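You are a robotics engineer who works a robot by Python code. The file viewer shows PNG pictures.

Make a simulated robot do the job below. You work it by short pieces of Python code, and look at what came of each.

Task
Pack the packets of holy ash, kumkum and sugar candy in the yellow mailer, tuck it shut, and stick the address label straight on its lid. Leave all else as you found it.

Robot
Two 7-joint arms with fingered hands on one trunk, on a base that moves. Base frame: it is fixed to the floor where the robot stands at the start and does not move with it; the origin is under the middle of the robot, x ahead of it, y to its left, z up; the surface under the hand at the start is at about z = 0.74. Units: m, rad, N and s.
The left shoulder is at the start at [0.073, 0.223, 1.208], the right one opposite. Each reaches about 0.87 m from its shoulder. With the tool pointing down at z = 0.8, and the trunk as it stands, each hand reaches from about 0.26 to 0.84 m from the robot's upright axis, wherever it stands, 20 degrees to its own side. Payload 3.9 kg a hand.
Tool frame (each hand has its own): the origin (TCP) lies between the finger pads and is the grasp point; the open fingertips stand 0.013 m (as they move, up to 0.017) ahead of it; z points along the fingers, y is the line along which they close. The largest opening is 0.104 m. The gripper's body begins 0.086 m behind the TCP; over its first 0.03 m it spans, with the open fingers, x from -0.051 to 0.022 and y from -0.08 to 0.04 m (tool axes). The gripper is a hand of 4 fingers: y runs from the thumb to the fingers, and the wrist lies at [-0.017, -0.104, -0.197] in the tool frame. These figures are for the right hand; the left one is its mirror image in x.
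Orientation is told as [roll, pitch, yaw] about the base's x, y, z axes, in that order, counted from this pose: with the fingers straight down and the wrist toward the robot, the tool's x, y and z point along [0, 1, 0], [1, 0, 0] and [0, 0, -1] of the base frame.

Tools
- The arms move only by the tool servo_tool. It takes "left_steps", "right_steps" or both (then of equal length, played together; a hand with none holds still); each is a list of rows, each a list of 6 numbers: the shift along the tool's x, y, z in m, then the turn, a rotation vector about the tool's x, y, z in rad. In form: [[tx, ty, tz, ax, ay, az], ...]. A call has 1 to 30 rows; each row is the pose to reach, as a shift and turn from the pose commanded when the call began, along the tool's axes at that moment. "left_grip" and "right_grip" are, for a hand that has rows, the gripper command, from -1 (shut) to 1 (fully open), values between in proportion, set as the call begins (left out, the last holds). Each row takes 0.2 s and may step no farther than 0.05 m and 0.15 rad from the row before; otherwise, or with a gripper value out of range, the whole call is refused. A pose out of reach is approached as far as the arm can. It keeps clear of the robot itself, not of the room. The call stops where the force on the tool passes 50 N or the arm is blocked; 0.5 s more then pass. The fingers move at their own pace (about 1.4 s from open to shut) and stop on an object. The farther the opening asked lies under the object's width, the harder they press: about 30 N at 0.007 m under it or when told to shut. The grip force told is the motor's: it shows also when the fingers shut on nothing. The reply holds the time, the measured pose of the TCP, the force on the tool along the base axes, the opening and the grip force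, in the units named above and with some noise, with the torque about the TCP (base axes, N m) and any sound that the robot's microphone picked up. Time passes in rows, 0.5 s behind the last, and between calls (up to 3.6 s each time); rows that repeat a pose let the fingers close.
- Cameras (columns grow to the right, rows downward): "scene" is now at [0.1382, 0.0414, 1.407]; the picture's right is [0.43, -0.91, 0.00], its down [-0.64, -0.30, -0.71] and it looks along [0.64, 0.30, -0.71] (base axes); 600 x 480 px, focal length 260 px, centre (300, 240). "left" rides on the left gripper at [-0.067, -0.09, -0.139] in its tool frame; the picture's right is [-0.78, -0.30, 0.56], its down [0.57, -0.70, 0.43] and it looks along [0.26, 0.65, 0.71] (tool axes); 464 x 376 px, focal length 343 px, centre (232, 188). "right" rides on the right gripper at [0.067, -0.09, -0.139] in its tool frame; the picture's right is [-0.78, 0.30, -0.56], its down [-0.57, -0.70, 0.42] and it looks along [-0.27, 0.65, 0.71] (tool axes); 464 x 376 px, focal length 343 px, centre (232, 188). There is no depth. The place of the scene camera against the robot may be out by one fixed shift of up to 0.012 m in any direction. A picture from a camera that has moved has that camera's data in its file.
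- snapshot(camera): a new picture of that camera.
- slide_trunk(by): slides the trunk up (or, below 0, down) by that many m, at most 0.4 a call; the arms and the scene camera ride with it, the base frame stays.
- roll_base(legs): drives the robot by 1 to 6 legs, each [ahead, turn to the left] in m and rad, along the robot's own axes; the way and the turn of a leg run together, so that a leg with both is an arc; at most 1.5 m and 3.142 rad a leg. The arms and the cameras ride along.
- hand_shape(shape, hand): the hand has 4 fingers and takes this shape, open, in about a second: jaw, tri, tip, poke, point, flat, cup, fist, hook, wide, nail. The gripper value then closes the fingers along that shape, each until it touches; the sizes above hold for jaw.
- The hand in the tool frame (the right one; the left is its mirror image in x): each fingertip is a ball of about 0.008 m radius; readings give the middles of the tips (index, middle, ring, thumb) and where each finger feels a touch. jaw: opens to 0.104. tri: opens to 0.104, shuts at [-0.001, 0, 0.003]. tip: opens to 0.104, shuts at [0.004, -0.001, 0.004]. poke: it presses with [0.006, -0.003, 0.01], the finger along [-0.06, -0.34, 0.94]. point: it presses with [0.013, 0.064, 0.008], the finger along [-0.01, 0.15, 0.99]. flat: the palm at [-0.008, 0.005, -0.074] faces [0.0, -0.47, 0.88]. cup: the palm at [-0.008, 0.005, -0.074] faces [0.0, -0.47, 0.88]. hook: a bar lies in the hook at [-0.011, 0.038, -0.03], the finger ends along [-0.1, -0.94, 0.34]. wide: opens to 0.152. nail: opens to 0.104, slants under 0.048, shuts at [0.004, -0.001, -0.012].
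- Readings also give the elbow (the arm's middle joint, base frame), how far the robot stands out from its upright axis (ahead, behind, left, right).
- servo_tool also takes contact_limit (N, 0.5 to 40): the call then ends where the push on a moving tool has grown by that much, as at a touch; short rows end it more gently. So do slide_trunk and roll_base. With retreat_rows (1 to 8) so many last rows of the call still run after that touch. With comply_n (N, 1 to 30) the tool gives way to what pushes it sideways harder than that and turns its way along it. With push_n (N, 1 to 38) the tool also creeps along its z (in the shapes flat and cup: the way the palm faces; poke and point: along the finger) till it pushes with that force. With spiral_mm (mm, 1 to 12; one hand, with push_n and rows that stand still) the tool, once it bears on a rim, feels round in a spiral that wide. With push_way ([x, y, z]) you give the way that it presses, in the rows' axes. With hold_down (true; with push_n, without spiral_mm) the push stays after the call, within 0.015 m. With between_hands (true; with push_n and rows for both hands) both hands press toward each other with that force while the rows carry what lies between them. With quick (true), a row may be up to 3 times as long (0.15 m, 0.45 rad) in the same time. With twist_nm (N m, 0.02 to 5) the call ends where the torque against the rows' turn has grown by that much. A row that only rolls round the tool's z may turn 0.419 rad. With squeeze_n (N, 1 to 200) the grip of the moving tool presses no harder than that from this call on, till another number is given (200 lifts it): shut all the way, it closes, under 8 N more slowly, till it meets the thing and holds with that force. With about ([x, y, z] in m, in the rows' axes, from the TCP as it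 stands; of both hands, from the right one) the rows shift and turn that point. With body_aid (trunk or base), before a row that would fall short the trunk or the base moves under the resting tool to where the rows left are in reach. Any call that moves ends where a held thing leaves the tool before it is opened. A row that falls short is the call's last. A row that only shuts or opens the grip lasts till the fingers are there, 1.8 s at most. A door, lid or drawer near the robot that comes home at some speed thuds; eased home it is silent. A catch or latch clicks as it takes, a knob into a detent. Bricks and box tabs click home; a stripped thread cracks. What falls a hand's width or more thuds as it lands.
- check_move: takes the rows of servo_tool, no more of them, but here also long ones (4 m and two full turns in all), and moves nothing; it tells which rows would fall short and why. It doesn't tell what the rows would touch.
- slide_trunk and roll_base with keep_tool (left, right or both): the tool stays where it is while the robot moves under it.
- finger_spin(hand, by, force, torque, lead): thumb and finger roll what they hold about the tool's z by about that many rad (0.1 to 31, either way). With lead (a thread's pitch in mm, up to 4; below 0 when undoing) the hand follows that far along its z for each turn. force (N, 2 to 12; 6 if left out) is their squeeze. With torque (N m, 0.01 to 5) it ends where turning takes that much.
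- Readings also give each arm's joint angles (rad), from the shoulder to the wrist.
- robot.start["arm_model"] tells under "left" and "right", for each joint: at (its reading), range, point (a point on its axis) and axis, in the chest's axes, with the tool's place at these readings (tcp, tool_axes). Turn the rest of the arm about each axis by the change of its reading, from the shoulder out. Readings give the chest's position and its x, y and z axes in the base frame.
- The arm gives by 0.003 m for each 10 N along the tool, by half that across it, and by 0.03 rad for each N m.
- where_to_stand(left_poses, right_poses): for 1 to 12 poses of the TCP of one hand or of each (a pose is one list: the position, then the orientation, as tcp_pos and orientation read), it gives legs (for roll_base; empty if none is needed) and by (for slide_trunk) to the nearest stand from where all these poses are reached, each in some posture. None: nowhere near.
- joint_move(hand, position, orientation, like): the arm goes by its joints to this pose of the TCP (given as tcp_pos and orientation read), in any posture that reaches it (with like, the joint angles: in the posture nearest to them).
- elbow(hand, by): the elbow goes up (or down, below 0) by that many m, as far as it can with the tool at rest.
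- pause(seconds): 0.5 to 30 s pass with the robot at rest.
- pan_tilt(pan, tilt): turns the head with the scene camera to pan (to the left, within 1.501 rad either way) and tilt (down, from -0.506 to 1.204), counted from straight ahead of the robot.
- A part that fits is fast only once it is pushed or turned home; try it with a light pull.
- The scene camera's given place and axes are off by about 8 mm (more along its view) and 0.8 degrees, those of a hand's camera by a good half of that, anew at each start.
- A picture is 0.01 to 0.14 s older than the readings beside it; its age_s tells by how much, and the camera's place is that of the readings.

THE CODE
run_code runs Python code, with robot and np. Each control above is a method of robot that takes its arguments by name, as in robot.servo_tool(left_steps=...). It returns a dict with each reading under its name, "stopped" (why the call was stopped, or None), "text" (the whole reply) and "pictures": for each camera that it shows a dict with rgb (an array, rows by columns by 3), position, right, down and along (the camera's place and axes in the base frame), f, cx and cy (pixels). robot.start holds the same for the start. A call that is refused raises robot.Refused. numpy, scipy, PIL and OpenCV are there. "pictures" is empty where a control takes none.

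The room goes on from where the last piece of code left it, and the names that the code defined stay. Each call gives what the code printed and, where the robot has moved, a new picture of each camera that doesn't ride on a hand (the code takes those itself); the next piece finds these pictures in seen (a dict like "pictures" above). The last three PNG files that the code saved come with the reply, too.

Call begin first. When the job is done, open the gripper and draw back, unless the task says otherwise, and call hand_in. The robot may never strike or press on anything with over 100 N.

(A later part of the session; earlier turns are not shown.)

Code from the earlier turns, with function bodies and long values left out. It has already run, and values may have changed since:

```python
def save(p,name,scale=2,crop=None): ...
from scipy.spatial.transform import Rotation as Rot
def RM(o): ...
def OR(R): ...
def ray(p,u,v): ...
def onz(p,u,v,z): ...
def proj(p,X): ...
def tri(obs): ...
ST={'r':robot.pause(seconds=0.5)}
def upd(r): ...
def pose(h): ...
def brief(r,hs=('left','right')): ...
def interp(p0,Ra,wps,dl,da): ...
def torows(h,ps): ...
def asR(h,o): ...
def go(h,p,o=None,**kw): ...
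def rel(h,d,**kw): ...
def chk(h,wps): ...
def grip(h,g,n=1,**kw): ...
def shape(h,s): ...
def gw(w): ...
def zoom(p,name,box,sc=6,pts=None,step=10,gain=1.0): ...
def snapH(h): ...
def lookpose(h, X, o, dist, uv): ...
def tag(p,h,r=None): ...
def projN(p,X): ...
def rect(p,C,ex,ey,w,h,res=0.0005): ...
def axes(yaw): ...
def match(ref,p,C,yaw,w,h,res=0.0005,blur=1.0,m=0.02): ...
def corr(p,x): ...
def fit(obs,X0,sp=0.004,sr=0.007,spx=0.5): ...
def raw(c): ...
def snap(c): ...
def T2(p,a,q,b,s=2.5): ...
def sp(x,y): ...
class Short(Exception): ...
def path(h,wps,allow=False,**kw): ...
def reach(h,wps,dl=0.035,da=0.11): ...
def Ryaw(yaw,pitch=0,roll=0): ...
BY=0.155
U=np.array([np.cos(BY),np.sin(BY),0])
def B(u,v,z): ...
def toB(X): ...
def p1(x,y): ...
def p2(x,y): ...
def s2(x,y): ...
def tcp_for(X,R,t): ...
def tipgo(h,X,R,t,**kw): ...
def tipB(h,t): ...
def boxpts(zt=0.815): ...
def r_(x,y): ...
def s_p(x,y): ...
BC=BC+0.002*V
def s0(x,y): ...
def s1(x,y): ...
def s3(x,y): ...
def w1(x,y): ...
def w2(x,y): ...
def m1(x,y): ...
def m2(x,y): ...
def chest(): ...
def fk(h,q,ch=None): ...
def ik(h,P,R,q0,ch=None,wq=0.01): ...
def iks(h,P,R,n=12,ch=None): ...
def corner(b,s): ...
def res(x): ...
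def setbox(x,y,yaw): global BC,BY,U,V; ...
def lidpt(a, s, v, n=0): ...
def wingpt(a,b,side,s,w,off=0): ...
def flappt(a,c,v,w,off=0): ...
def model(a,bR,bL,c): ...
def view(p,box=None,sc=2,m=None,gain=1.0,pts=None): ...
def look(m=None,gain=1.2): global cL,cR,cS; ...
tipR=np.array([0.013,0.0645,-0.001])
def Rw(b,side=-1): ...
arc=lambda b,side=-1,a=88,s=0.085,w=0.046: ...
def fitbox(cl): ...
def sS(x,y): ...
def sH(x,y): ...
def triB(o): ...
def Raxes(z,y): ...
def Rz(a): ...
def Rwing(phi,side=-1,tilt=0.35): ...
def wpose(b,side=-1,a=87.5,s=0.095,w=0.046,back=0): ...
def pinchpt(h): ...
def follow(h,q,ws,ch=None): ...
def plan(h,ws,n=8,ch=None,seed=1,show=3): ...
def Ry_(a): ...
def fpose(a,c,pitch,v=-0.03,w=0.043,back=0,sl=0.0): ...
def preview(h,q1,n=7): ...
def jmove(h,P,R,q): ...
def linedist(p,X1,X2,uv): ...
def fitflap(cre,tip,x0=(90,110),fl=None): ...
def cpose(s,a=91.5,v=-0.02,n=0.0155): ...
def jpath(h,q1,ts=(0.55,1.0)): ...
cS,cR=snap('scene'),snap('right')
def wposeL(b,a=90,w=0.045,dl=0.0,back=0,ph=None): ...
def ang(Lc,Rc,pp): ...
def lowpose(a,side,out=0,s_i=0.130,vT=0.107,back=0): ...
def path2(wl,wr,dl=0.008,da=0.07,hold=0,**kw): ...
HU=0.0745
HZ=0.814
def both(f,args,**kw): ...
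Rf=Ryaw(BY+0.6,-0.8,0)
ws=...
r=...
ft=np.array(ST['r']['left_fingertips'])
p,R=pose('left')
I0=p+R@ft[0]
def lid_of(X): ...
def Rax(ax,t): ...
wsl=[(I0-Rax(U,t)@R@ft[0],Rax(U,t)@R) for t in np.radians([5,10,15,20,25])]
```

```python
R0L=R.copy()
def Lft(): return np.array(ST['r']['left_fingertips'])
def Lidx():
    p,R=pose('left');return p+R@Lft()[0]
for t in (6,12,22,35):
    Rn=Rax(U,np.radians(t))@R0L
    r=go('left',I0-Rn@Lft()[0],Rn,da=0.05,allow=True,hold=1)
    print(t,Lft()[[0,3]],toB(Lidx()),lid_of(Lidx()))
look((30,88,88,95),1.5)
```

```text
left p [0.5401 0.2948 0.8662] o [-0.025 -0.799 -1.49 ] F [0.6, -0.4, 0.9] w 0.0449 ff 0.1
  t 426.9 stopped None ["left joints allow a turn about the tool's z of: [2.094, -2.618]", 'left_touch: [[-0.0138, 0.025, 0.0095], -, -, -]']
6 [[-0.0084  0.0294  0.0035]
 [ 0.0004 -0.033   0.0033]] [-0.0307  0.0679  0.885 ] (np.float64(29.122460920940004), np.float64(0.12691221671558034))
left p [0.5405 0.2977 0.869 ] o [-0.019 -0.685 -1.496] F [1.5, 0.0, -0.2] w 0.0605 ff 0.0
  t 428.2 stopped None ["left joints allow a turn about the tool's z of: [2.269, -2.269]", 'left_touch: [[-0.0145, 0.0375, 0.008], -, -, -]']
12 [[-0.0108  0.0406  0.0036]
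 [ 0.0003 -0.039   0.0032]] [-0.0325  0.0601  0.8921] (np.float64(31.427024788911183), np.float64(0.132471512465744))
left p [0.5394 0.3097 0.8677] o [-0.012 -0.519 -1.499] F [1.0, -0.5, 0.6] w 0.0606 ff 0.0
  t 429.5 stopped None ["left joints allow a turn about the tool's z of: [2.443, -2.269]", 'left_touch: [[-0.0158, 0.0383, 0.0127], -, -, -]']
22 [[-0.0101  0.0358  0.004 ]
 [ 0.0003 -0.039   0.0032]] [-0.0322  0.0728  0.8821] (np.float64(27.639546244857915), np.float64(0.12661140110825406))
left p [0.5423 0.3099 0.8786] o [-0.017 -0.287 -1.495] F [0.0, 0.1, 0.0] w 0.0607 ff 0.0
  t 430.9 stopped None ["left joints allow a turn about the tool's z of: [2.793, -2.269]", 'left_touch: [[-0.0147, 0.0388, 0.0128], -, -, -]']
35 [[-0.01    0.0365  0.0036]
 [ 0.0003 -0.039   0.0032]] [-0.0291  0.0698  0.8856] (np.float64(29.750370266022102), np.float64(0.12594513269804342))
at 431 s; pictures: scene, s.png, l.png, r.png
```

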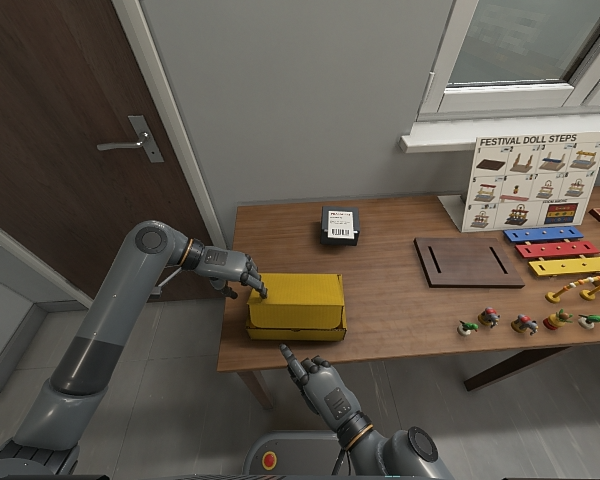

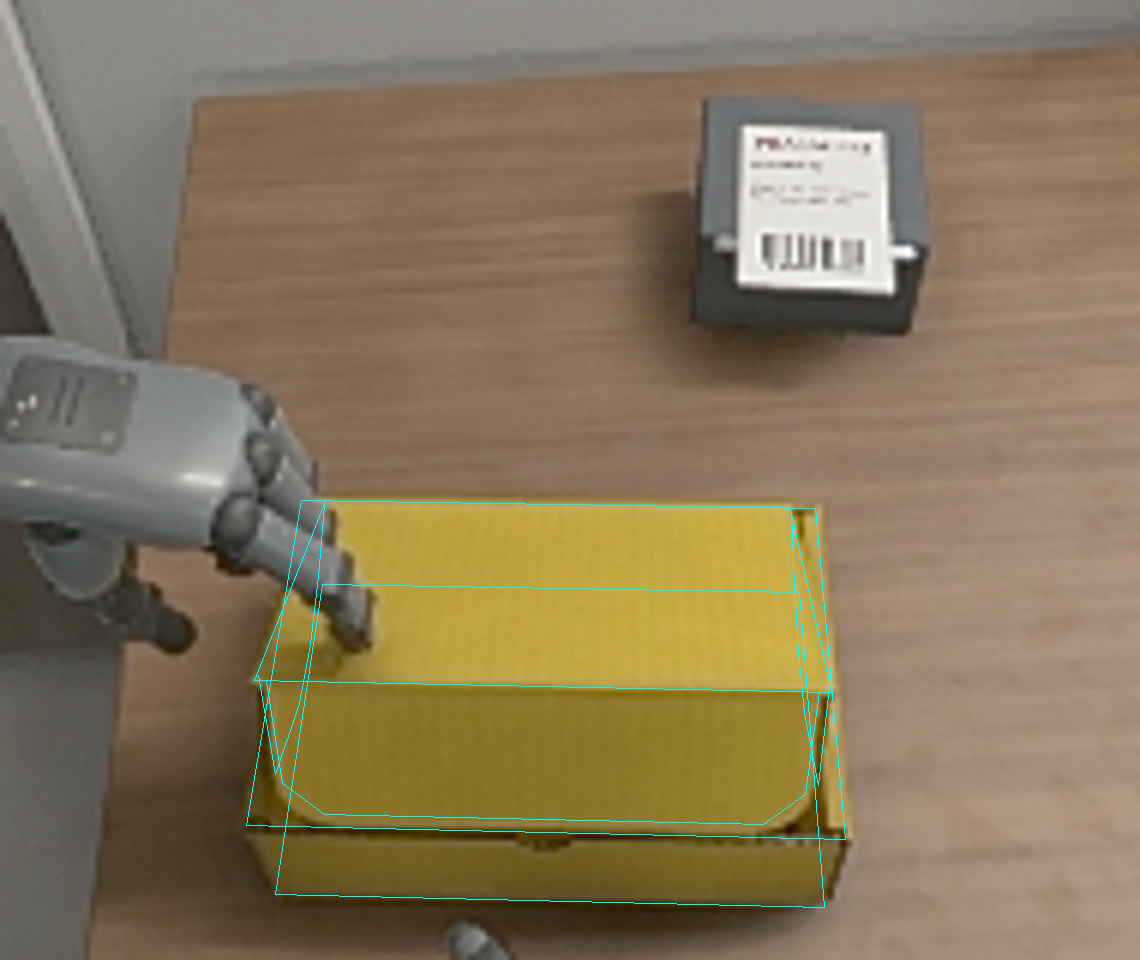

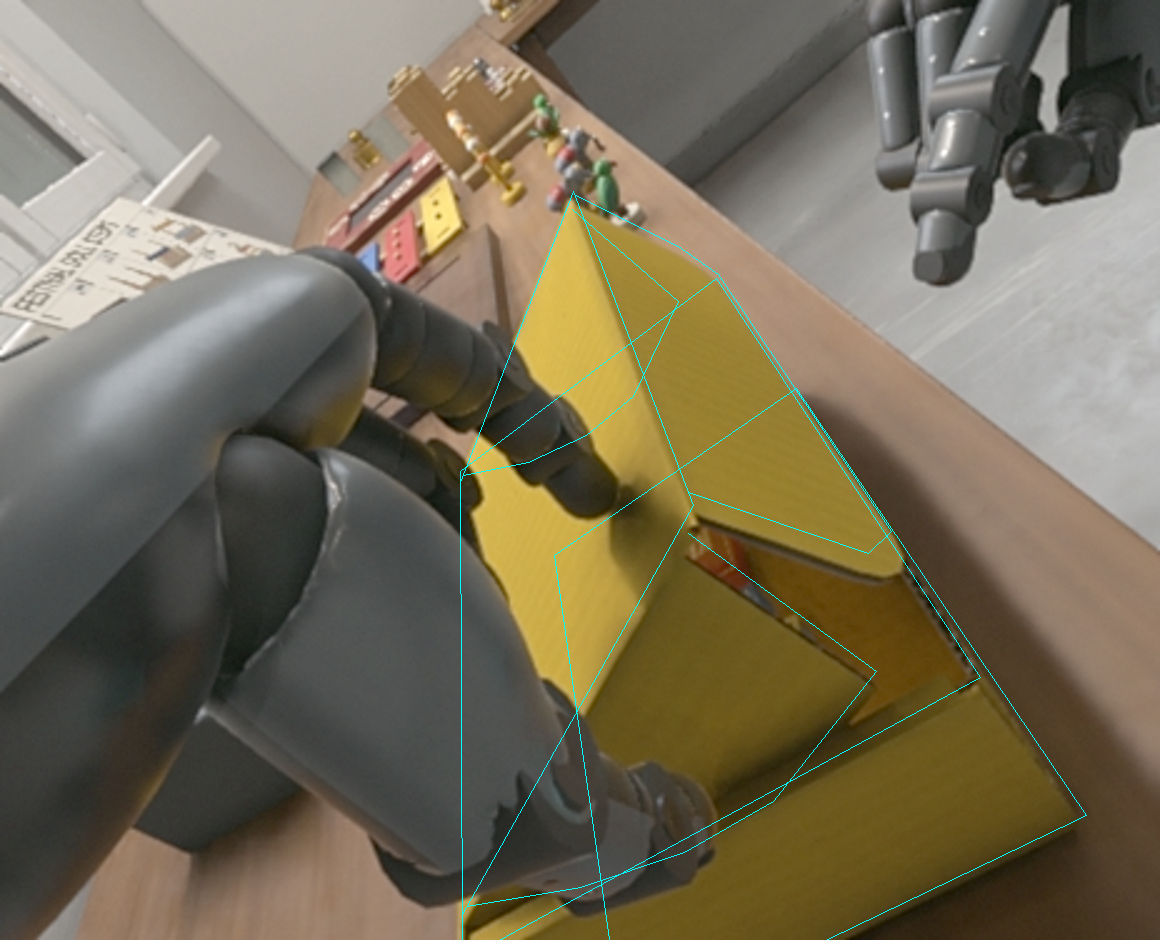

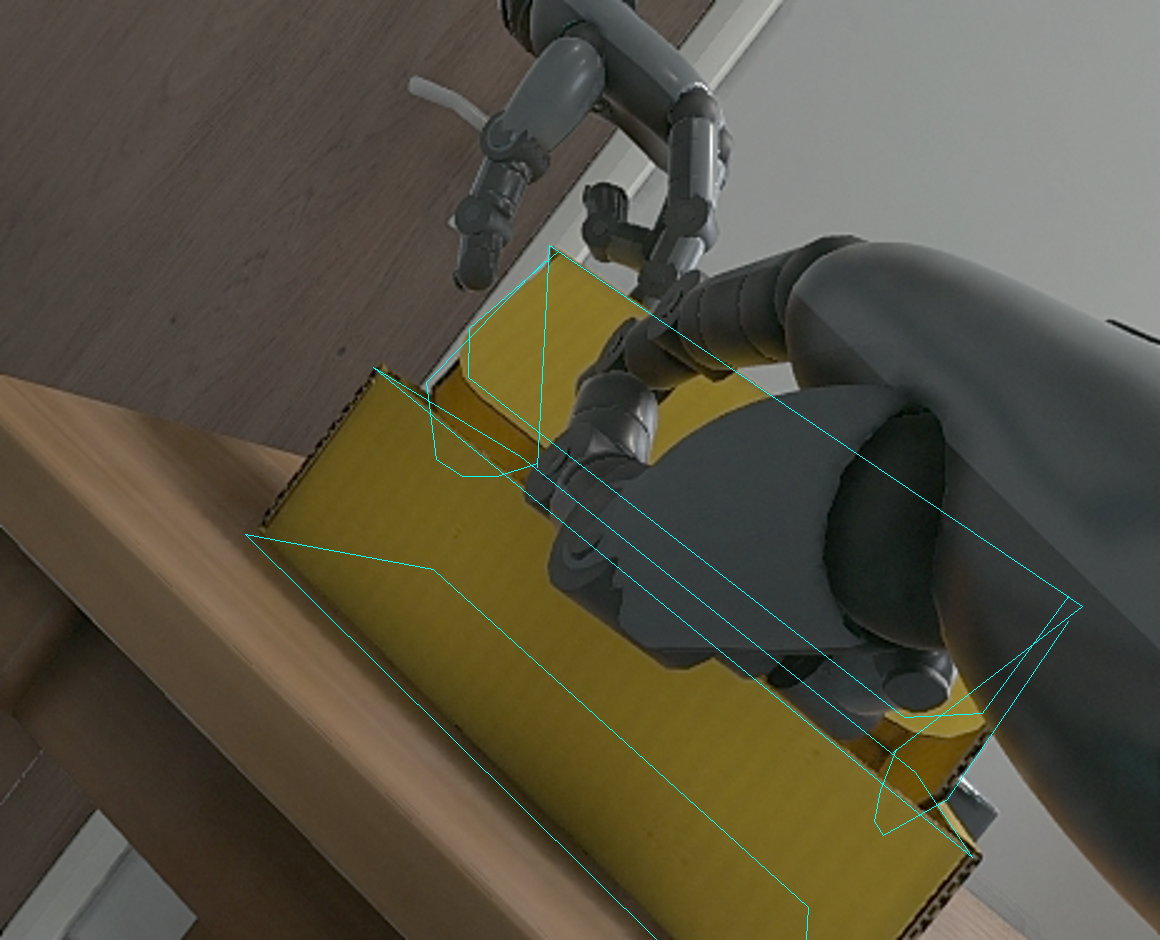

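```python
vv=0.035
for a,c,w in((29.3,85,.05),(29.3,95,.05),(29.3,108,.05),(26,109,.05),(23,108,.047),(20,106,.041)): print(a,c,toB(flappt(a,c,vv,w,0.0095)))
ws=[(tcp_for(flappt(29.3,c,vv,0.05,0.0095),Rf,tipR),Rf) for c in (82,90,96,102,108)]
assert reach('right',ws)
path('right',ws[:1],dl=0.015)
path('right',ws[1:],dl=0.002,hold=3)
brief(ST['r']);print(tipB('right',tipR),toB(Lidx()))
look((29.3,88,88,108),1.5)
```

```text
29.3 85 [-0.0884  0.035   0.8493]
29.3 95 [-0.0816  0.035   0.8435]
29.3 108 [-0.0715  0.035   0.838 ]
26 109 [-0.0718  0.035   0.8293]
23 108 [-0.073   0.035   0.8249]
20 106 [-0.0746  0.035   0.8235]
right every row is in reach
right p [0.4489 0.1971 0.8031] o [ 0.009 -0.796  0.656] F [-0.3, -1.3, 0.1] w 0.0957 ff 0.1
  t 431.9 stopped None ["right joints allow a turn about the tool's z of: [0.524, -2.269]", 'left_touch: [[-0.0148, 0.0405, 0.0133], -, -, -]']
right p [0.4674 0.1982 0.7927] o [-0.01  -0.803  0.673] F [-1.3, -0.8, 0.4] w 0.0957 ff 0.0
  t 435.2 stopped None ["right joints allow a turn about the tool's z of: [0.524, -2.443]", 'left_touch: [[-0.0143, 0.039, 0.0127], -, -, -]', 'right_touch: [[0.0088, 0.0699, 0.0044], -, -, -]']
left p [0.5423 0.3097 0.8788] o [-0.018 -0.287 -1.495] F [1.1, -0.7, 0.7] w 0.0605 ff 0.1
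right p [0.4674 0.1982 0.7927] o [-0.01  -0.803  0.673] F [-1.3, -0.8, 0.4] w 0.0957 ff 0.0
  t 435.2 stopped None ["right joints allow a turn about the tool's z of: [0.524, -2.443]", 'left_touch: [[-0.0143, 0.039, 0.0127], -, -, -]', 'right_touch: [[0.0088, 0.0699, 0.0044], -, -, -]']
[-0.0726  0.0351  0.8397] [-0.0291  0.0698  0.8856]
at 435 s; pictures: scene, s.png, l.png, r.png
```

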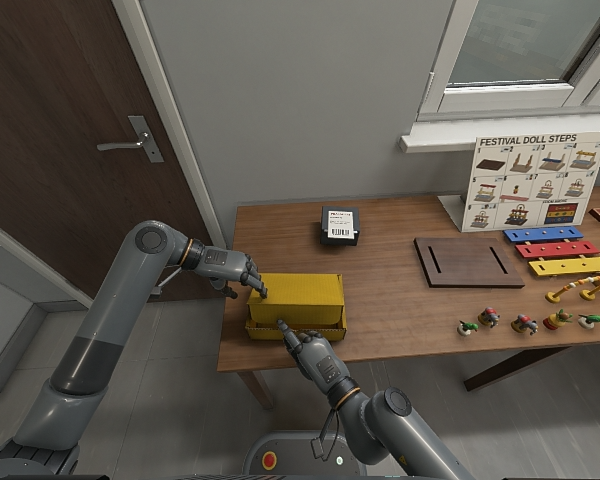

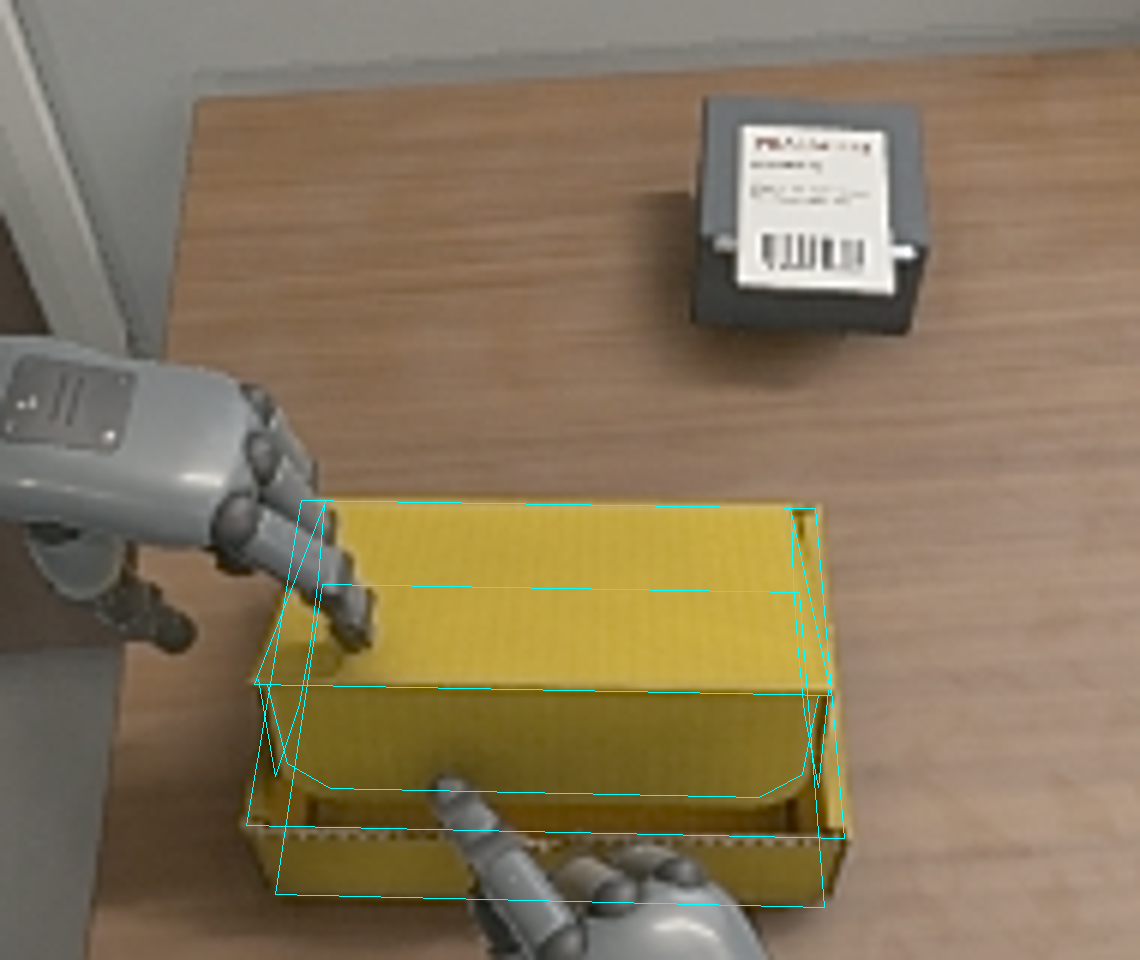

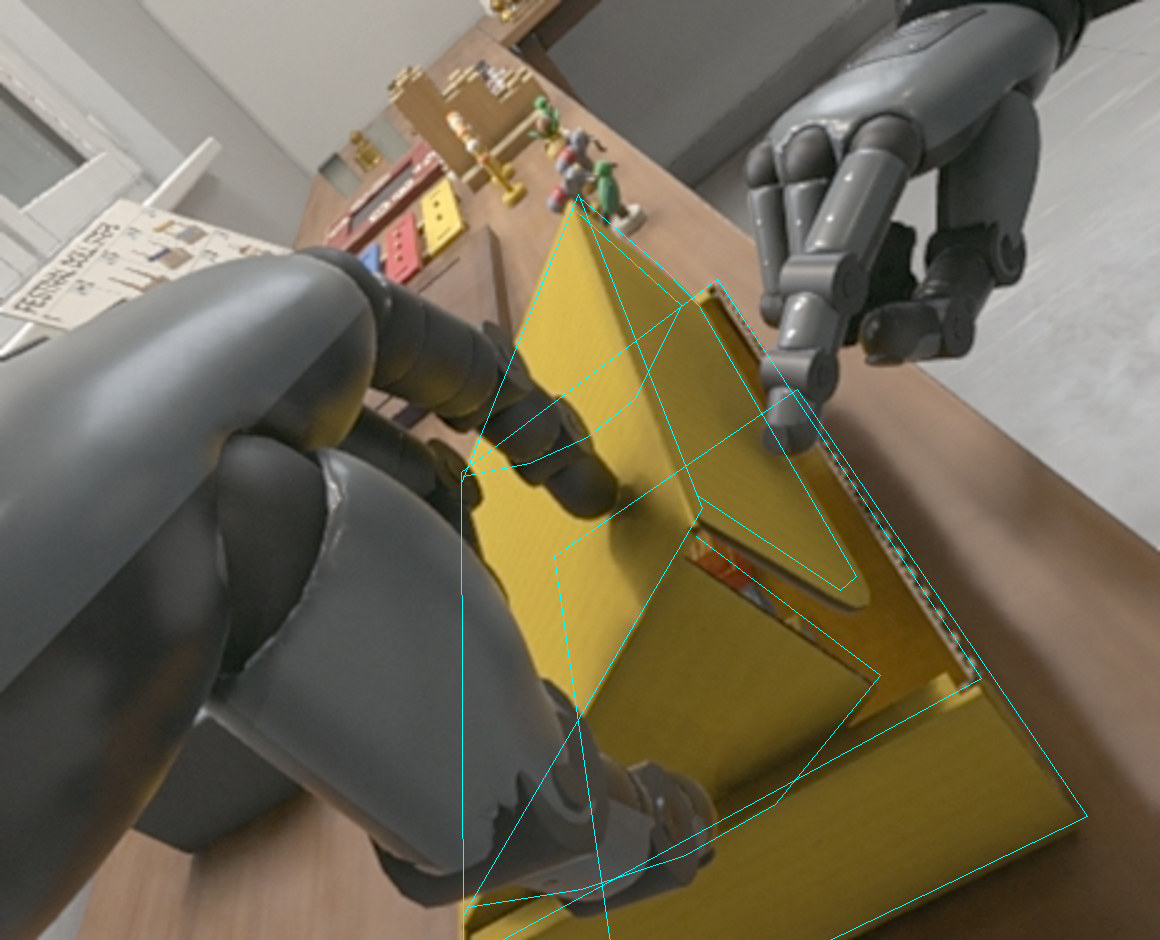

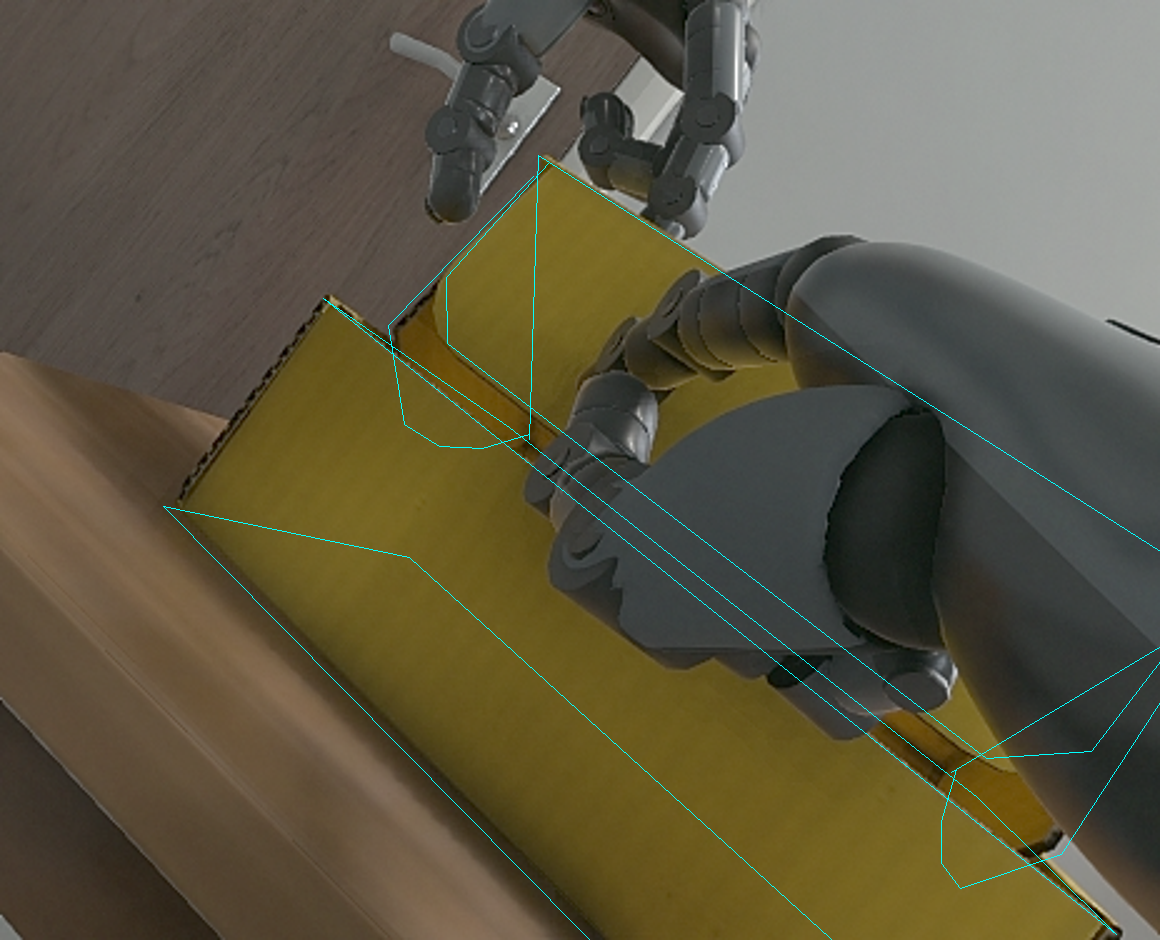

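```python
RL=pose('left')[1];iL=np.array([-0.010,0.0365,0.0036])
def Lp(a,s=0.1255,v=0.070): return (tcp_for(lidpt(a,s,v,-0.0108),RL,iL),RL)
def Rp(a,c,w): return (tcp_for(flappt(a,c,vv,w,0.0095),Rf,tipR),Rf)
seq=[(29.3,111,.05),(27,111,.05),(25,111,.049),(23,110,.046)]
wl=[Lp(a) for a,c,w in seq];wr=[Rp(*s) for s in seq]
assert reach('left',wl) and reach('right',wr)
path2(wl,wr,dl=0.002,hold=3)
print(tipB('right',tipR),toB(Lidx()),lid_of(Lidx()))
look((23,88,88,108),1.5)
```

```text
left every row is in reach
right every row is in reach
left p [0.5348 0.3077 0.8652] o [-0.018 -0.29  -1.494] F [0.6, 0.5, 0.3] w 0.0607 ff 0.1
right p [0.469  0.1984 0.7781] o [ 0.005 -0.802  0.652] F [-2.5, 0.0, 0.5] w 0.0957 ff 0.0
  t 438.4 stopped None ["left joints allow a turn about the tool's z of: [2.793, -2.094]", "right joints allow a turn about the tool's z of: [0.524, -2.443]", 'left_touch: [[-0.0147, 0.0391, 0.0131], -, -, -]', 'right_touch: [[0.0091, 0.0695, 0.0064], -, -, -]']
[-0.0703  0.0346  0.8252] [-0.0363  0.0676  0.8717] (np.float64(22.540299127512817), np.float64(0.12489754229721273))
at 438 s; pictures: scene, s.png, l.png, r.png
```

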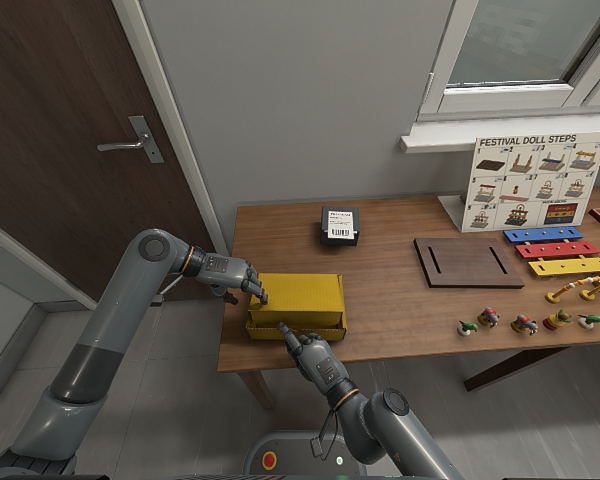

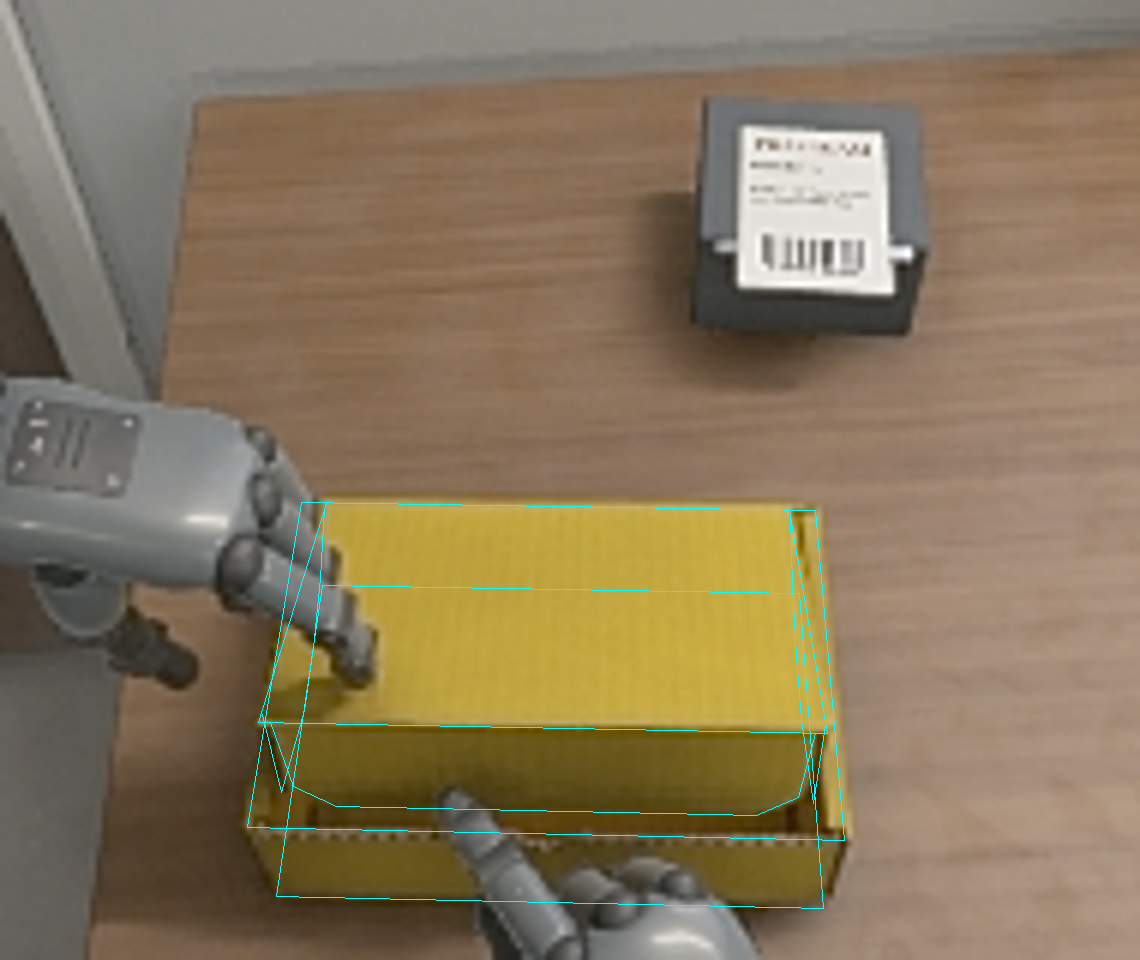

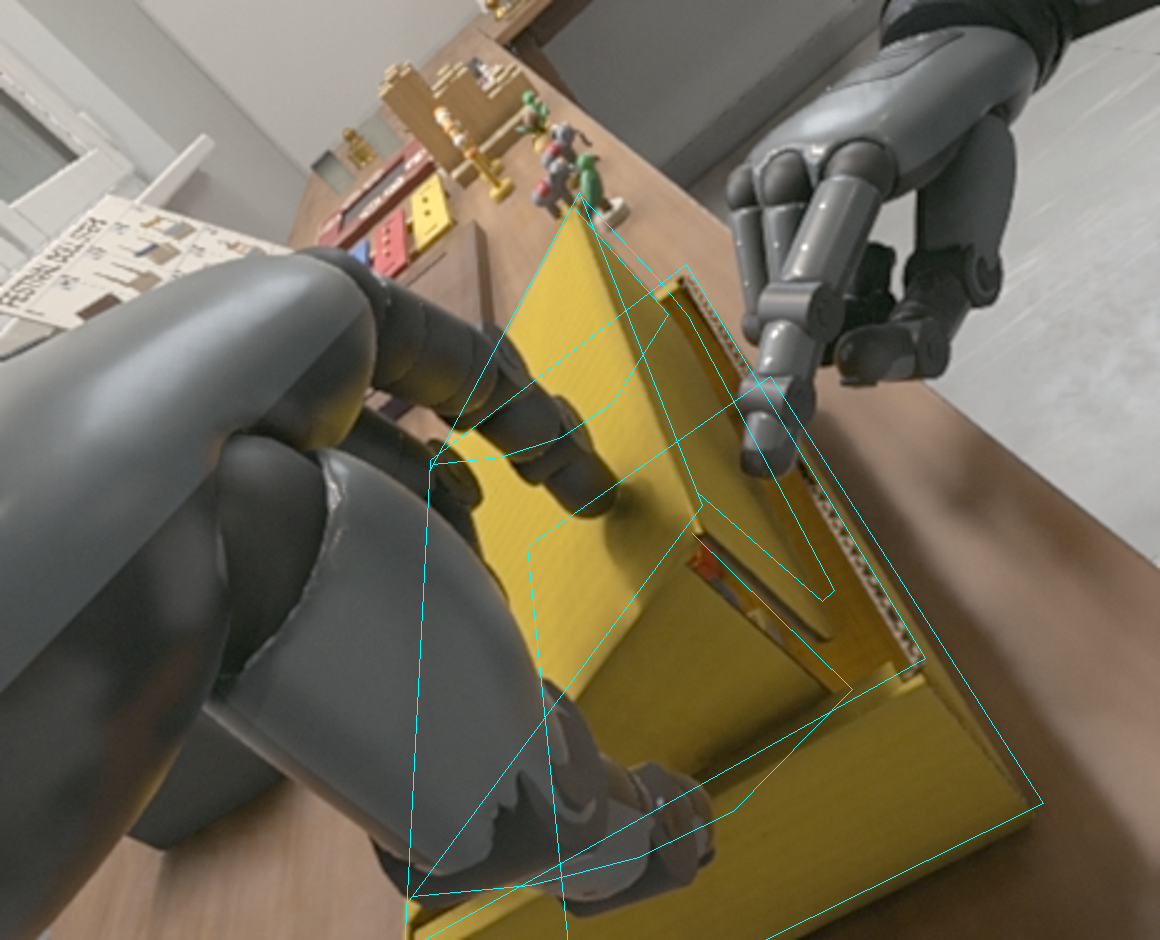

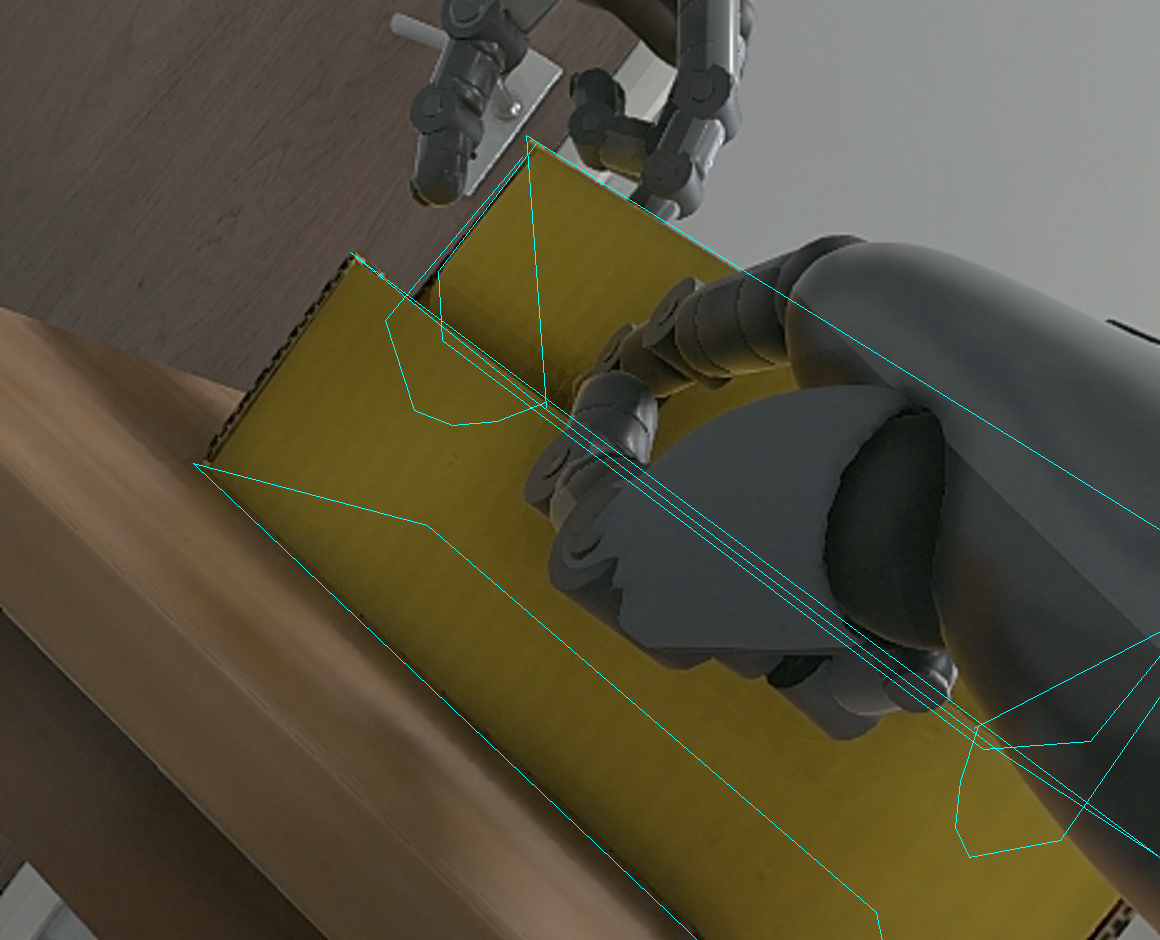

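```python
wl=[Lp(a) for a in (21,19,17)]
wr=[(tcp_for(B(u,vv,0.8245),Rf,tipR),Rf) for u in (-0.072,-0.074,-0.077)]
path2(wl,wr,dl=0.002,hold=2)
path('right',[(tcp_for(B(-0.088,vv,0.826),Rf,tipR),Rf)],dl=0.003)
path('right',[(tcp_for(B(-0.115,vv,0.85),Rf,tipR),Rf)],dl=0.01,hold=2)
brief(ST['r'])
print(tipB('right',tipR),toB(Lidx()),lid_of(Lidx()))
look((17,88,88,100),1.5)
```

```text
left p [0.529  0.3105 0.8539] o [-0.018 -0.282 -1.501] F [0.9, 0.0, 1.4] w 0.0606 ff 0.1
right p [0.462  0.1966 0.7781] o [-0.007 -0.798  0.671] F [-0.2, -0.2, 0.1] w 0.0001 ff 0.1
  t 440.8 stopped None ["left joints allow a turn about the tool's z of: [2.793, -1.92]", "right joints allow a turn about the tool's z of: [0.524, -2.443]", 'left_touch: [[-0.0153, 0.0393, 0.0135], -, -, -]', 'right_touch: [[0.0086, 0.0703, 0.0048], -, -, -]']
right p [0.4522 0.1984 0.7777] o [ 0.005 -0.801  0.656] F [0.4, -0.5, 0.7] w 0.096 ff 0.1
  t 442.1 stopped None ["right joints allow a turn about the tool's z of: [0.524, -2.443]", 'left_touch: [[-0.0152, 0.0381, 0.0131], -, -, -]']
right p [0.4264 0.1953 0.8031] o [ 0.005 -0.801  0.656] F [-0.2, 0.6, -0.1] w 0.096 ff 0.1
  t 443.3 stopped None ["right joints allow a turn about the tool's z of: [0.349, -2.269]"]
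left p [0.5292 0.3107 0.8536] o [-0.018 -0.281 -1.501] F [0.2, 0.6, 0.5] w 0.0606 ff 0.1
right p [0.4264 0.1953 0.8031] o [ 0.005 -0.801  0.656] F [-0.2, 0.6, -0.1] w 0.096 ff 0.1
  t 443.3 stopped None ["right joints allow a turn about the tool's z of: [0.349, -2.269]"]
[-0.1131  0.0344  0.8502] [-0.042   0.071   0.8606] (np.float64(16.847728463909835), np.float64(0.1254832968637234))
at 443 s; pictures: scene, s.png, l.png, r.png
```

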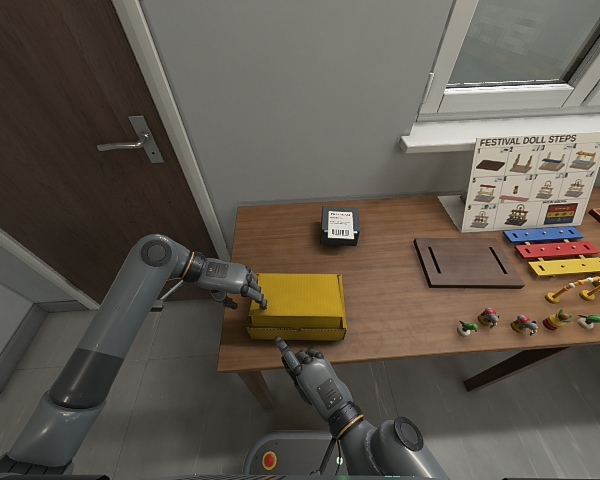

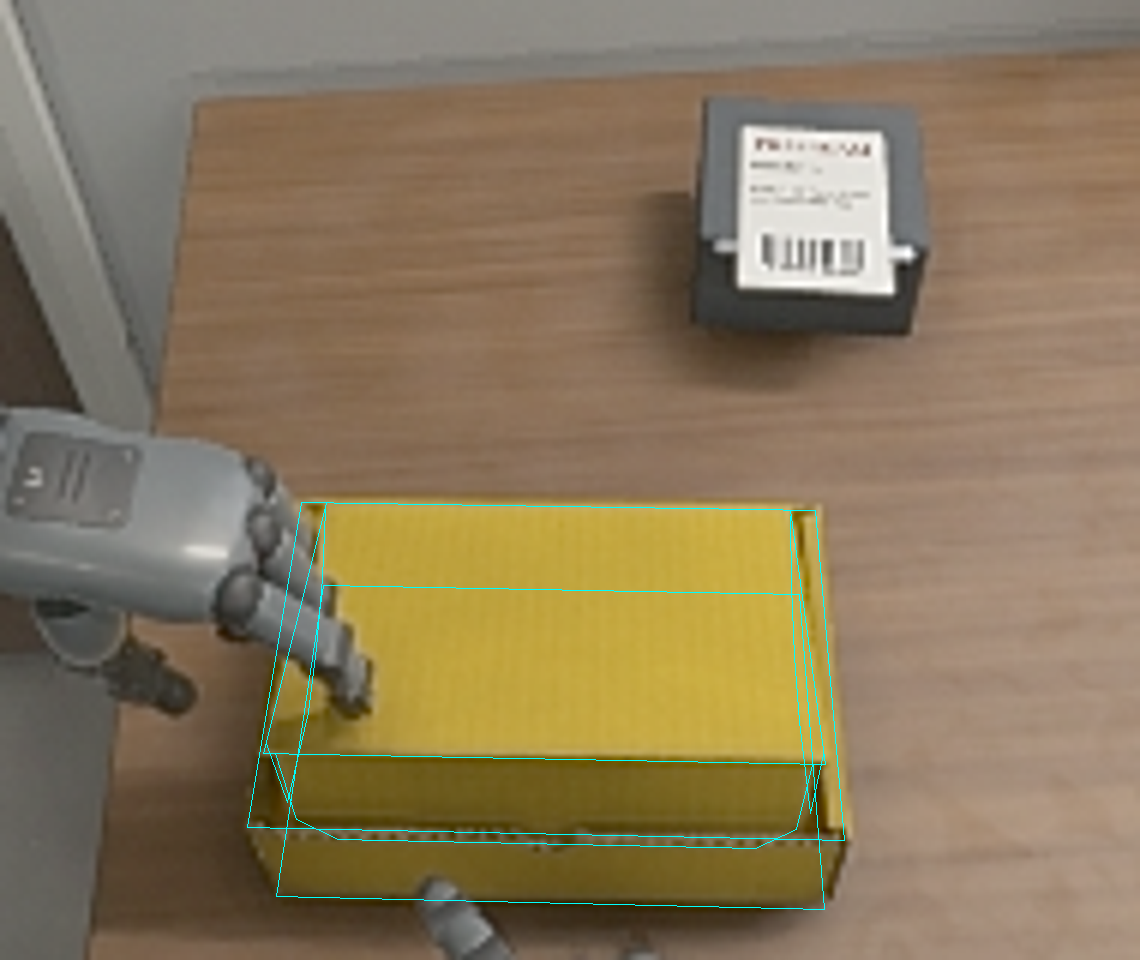

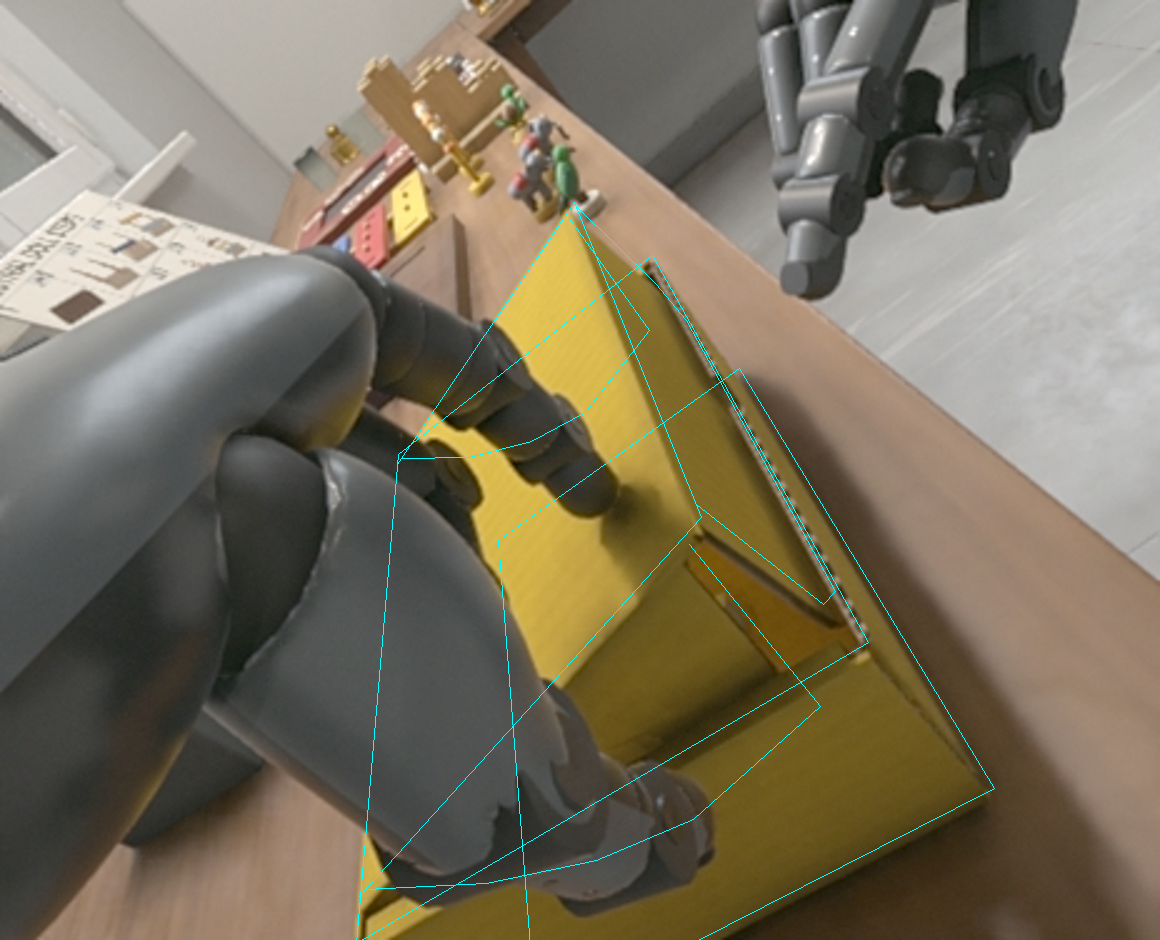

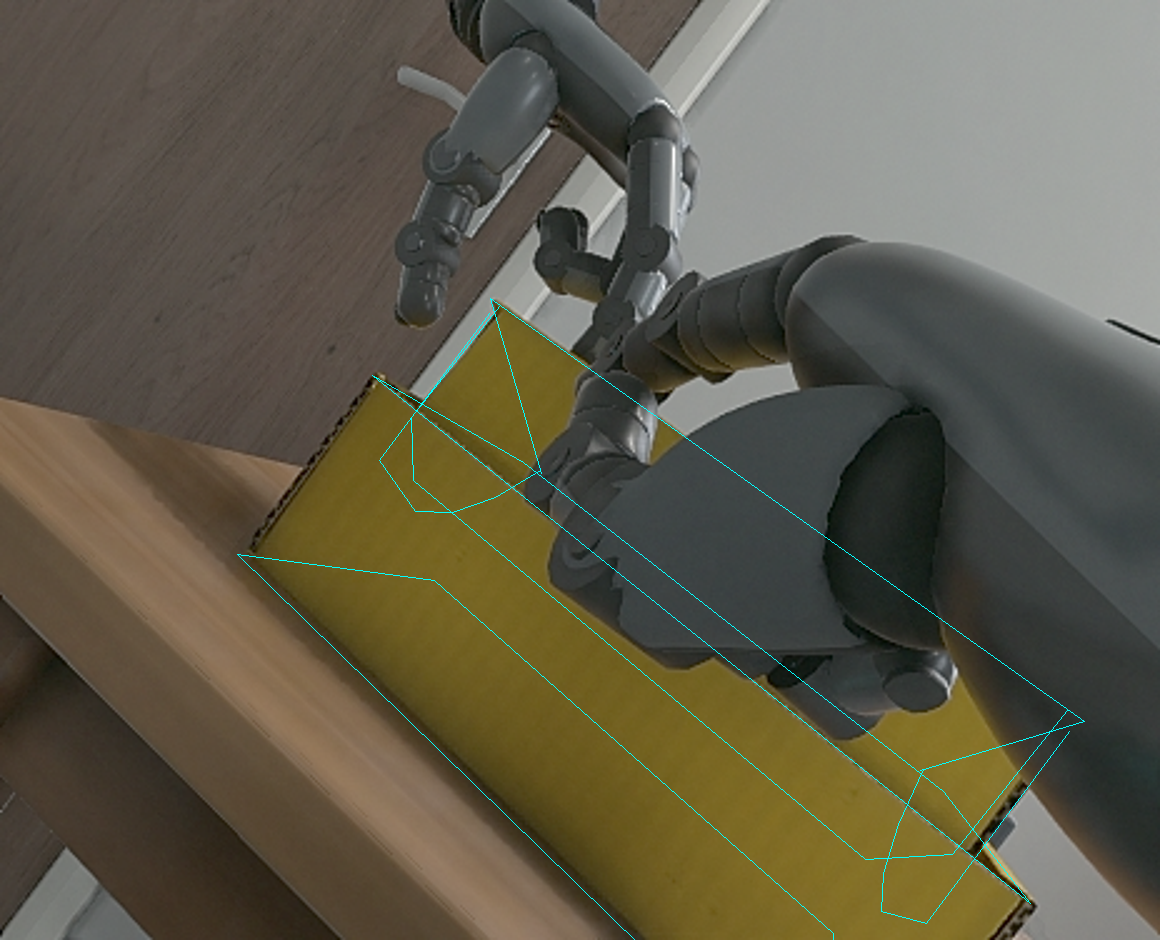

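```python
Rf2=Ryaw(BY+0.7,-0.2,0)
def Rp2(a,n=0,s=0.128,v=-0.06): return (tcp_for(lidpt(a,s,v,-0.0105-n),Rf2,tipR),Rf2)
ws=[(tcp_for(B(-0.11,0.0,0.90),Ryaw(BY+0.65,-0.5,0),tipR),Ryaw(BY+0.65,-0.5,0)),Rp2(17,0.035),Rp2(17,0.003)]
assert reach('right',ws+[Rp2(0)])
path('right',ws[:2]);path('right',ws[2:],dl=0.008,hold=1)
p,R=pose('left');print(toB(p+R@Lft()[3]))
wl=[Lp(a) for a in (15,12,9,6)];wr=[Rp2(a) for a in (15,12,9,6)]
assert reach('left',wl)
path2(wl,wr,dl=0.003,hold=3,contact_limit=8)
print(tipB('right',tipR),toB(Lidx()),lid_of(Lidx()))
look((6,88,88,95),1.5)
```

```text
right right hand would fall short: row 2, 3, 4, 5, 6 (row 2: joint 4, 5 at its end (1 is at the shoulder); short by 0.022 m and 0.087 rad; another posture of the arm reaches the last pose; with body_aid the robot looks for a place from which the rows are in reach)
Traceback (most recent call last):
  File "code102", line 4, in <module>
    assert reach('right',ws+[Rp2(0)])
           ~~~~~^^^^^^^^^^^^^^^^^^^^^
AssertionError
at 443 s; pictures: scene
```

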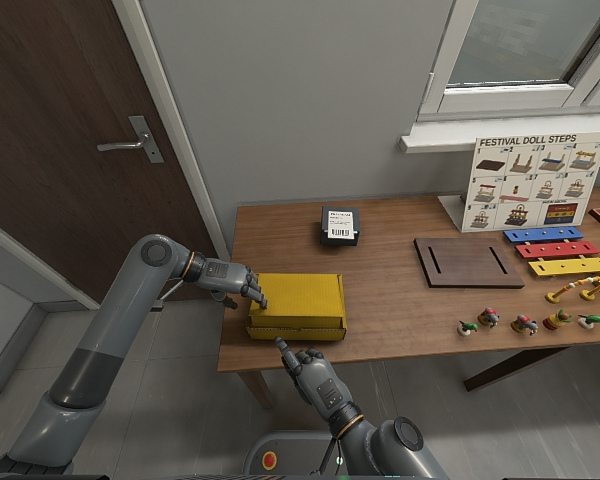

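```python
print(ST['r']['right_joint angles'])
for yw,pt in ((0.7,-0.35),(1.0,-0.3),(1.3,-0.3),(1.5,-0.3)):
    Rf2=Ryaw(BY+yw,pt,0);Rm=Ryaw(BY+(yw+0.6)/2,-0.7,0)
    ws=[(tcp_for(B(-0.10,-0.02,0.91),Rm,tipR),Rm),Rp2(17,0.035),Rp2(17,0.003)]
    print(yw,pt,reach('right',ws+[Rp2(0)]))
```

```text
[-0.764, 0.414, -0.625, 2.272, 2.021, -0.063, -2.114]
right every row is in reach
0.7 -0.35 True
right every row is in reach
1.0 -0.3 True
right every row is in reach
1.3 -0.3 True
right every row is in reach
1.5 -0.3 True
at 443 s; pictures: scene
```

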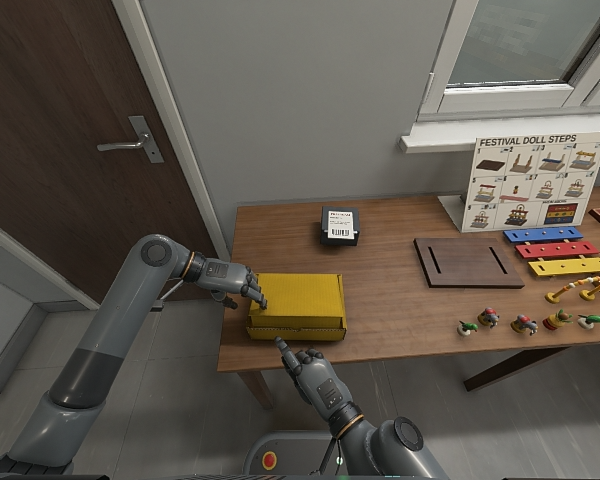

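```python
yw,pt=1.3,-0.25
Rf2=Ryaw(BY+yw,pt,0);Rm=Ryaw(BY+(yw+0.6)/2,-0.7,0)
ws=[(tcp_for(B(-0.105,-0.02,0.92),Rm,tipR),Rm),Rp2(17,0.04),Rp2(17,0.003)]
assert reach('right',ws+[Rp2(0)])
path('right',ws[:2]);path('right',ws[2:],dl=0.008,hold=1)
p,R=pose('left');print(toB(p+R@Lft()[3]))
wl=[Lp(a) for a in (15,12,9,6)];wr=[Rp2(a) for a in (15,12,9,6)]
assert reach('left',wl)
path2(wl,wr,dl=0.003,hold=3,contact_limit=8)
print(tipB('right',tipR),toB(Lidx()),lid_of(Lidx()))
look((6,88,88,95),1.5)
```

```text
right every row is in reach
right p [0.5382 0.0801 0.884 ] o [ 0.003 -0.246  1.367] F [1.0, 0.2, -0.4] w 0.096 ff 0.0
  t 445.9 stopped None ["right joints allow a turn about the tool's z of: [0.698, -4.189]"]
right p [0.5297 0.079  0.8461] o [ 0.003 -0.244  1.367] F [-0.2, 0.8, 0.0] w 0.096 ff 0.0
  t 447.4 stopped None ["right joints allow a turn about the tool's z of: [0.698, -4.189]", 'left_touch: [[-0.0142, 0.0392, 0.0129], -, -, -]']
[-0.0322  0.1439  0.8398]
left every row is in reach
left p [0.5211 0.3103 0.8306] o [-0.018 -0.293 -1.491] F [0.3, 0.6, 0.6] w 0.0608 ff 0.0
right p [0.5194 0.0793 0.8224] o [-0.002 -0.254  1.361] F [0.0, -0.4, -0.4] w 0.096 ff 0.1
  t 450.6 stopped None ["left joints allow a turn about the tool's z of: [2.793, -1.745]", "right joints allow a turn about the tool's z of: [0.698, -4.363]", 'left_touch: [[-0.0149, 0.0403, 0.0139], -, -, -]']
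[-0.0528 -0.0594  0.8396] [-0.0505  0.071   0.8379] (np.float64(5.968522342755423), np.float64(0.12723651058835445))
at 451 s; pictures: scene, s.png, l.png, r.png
```

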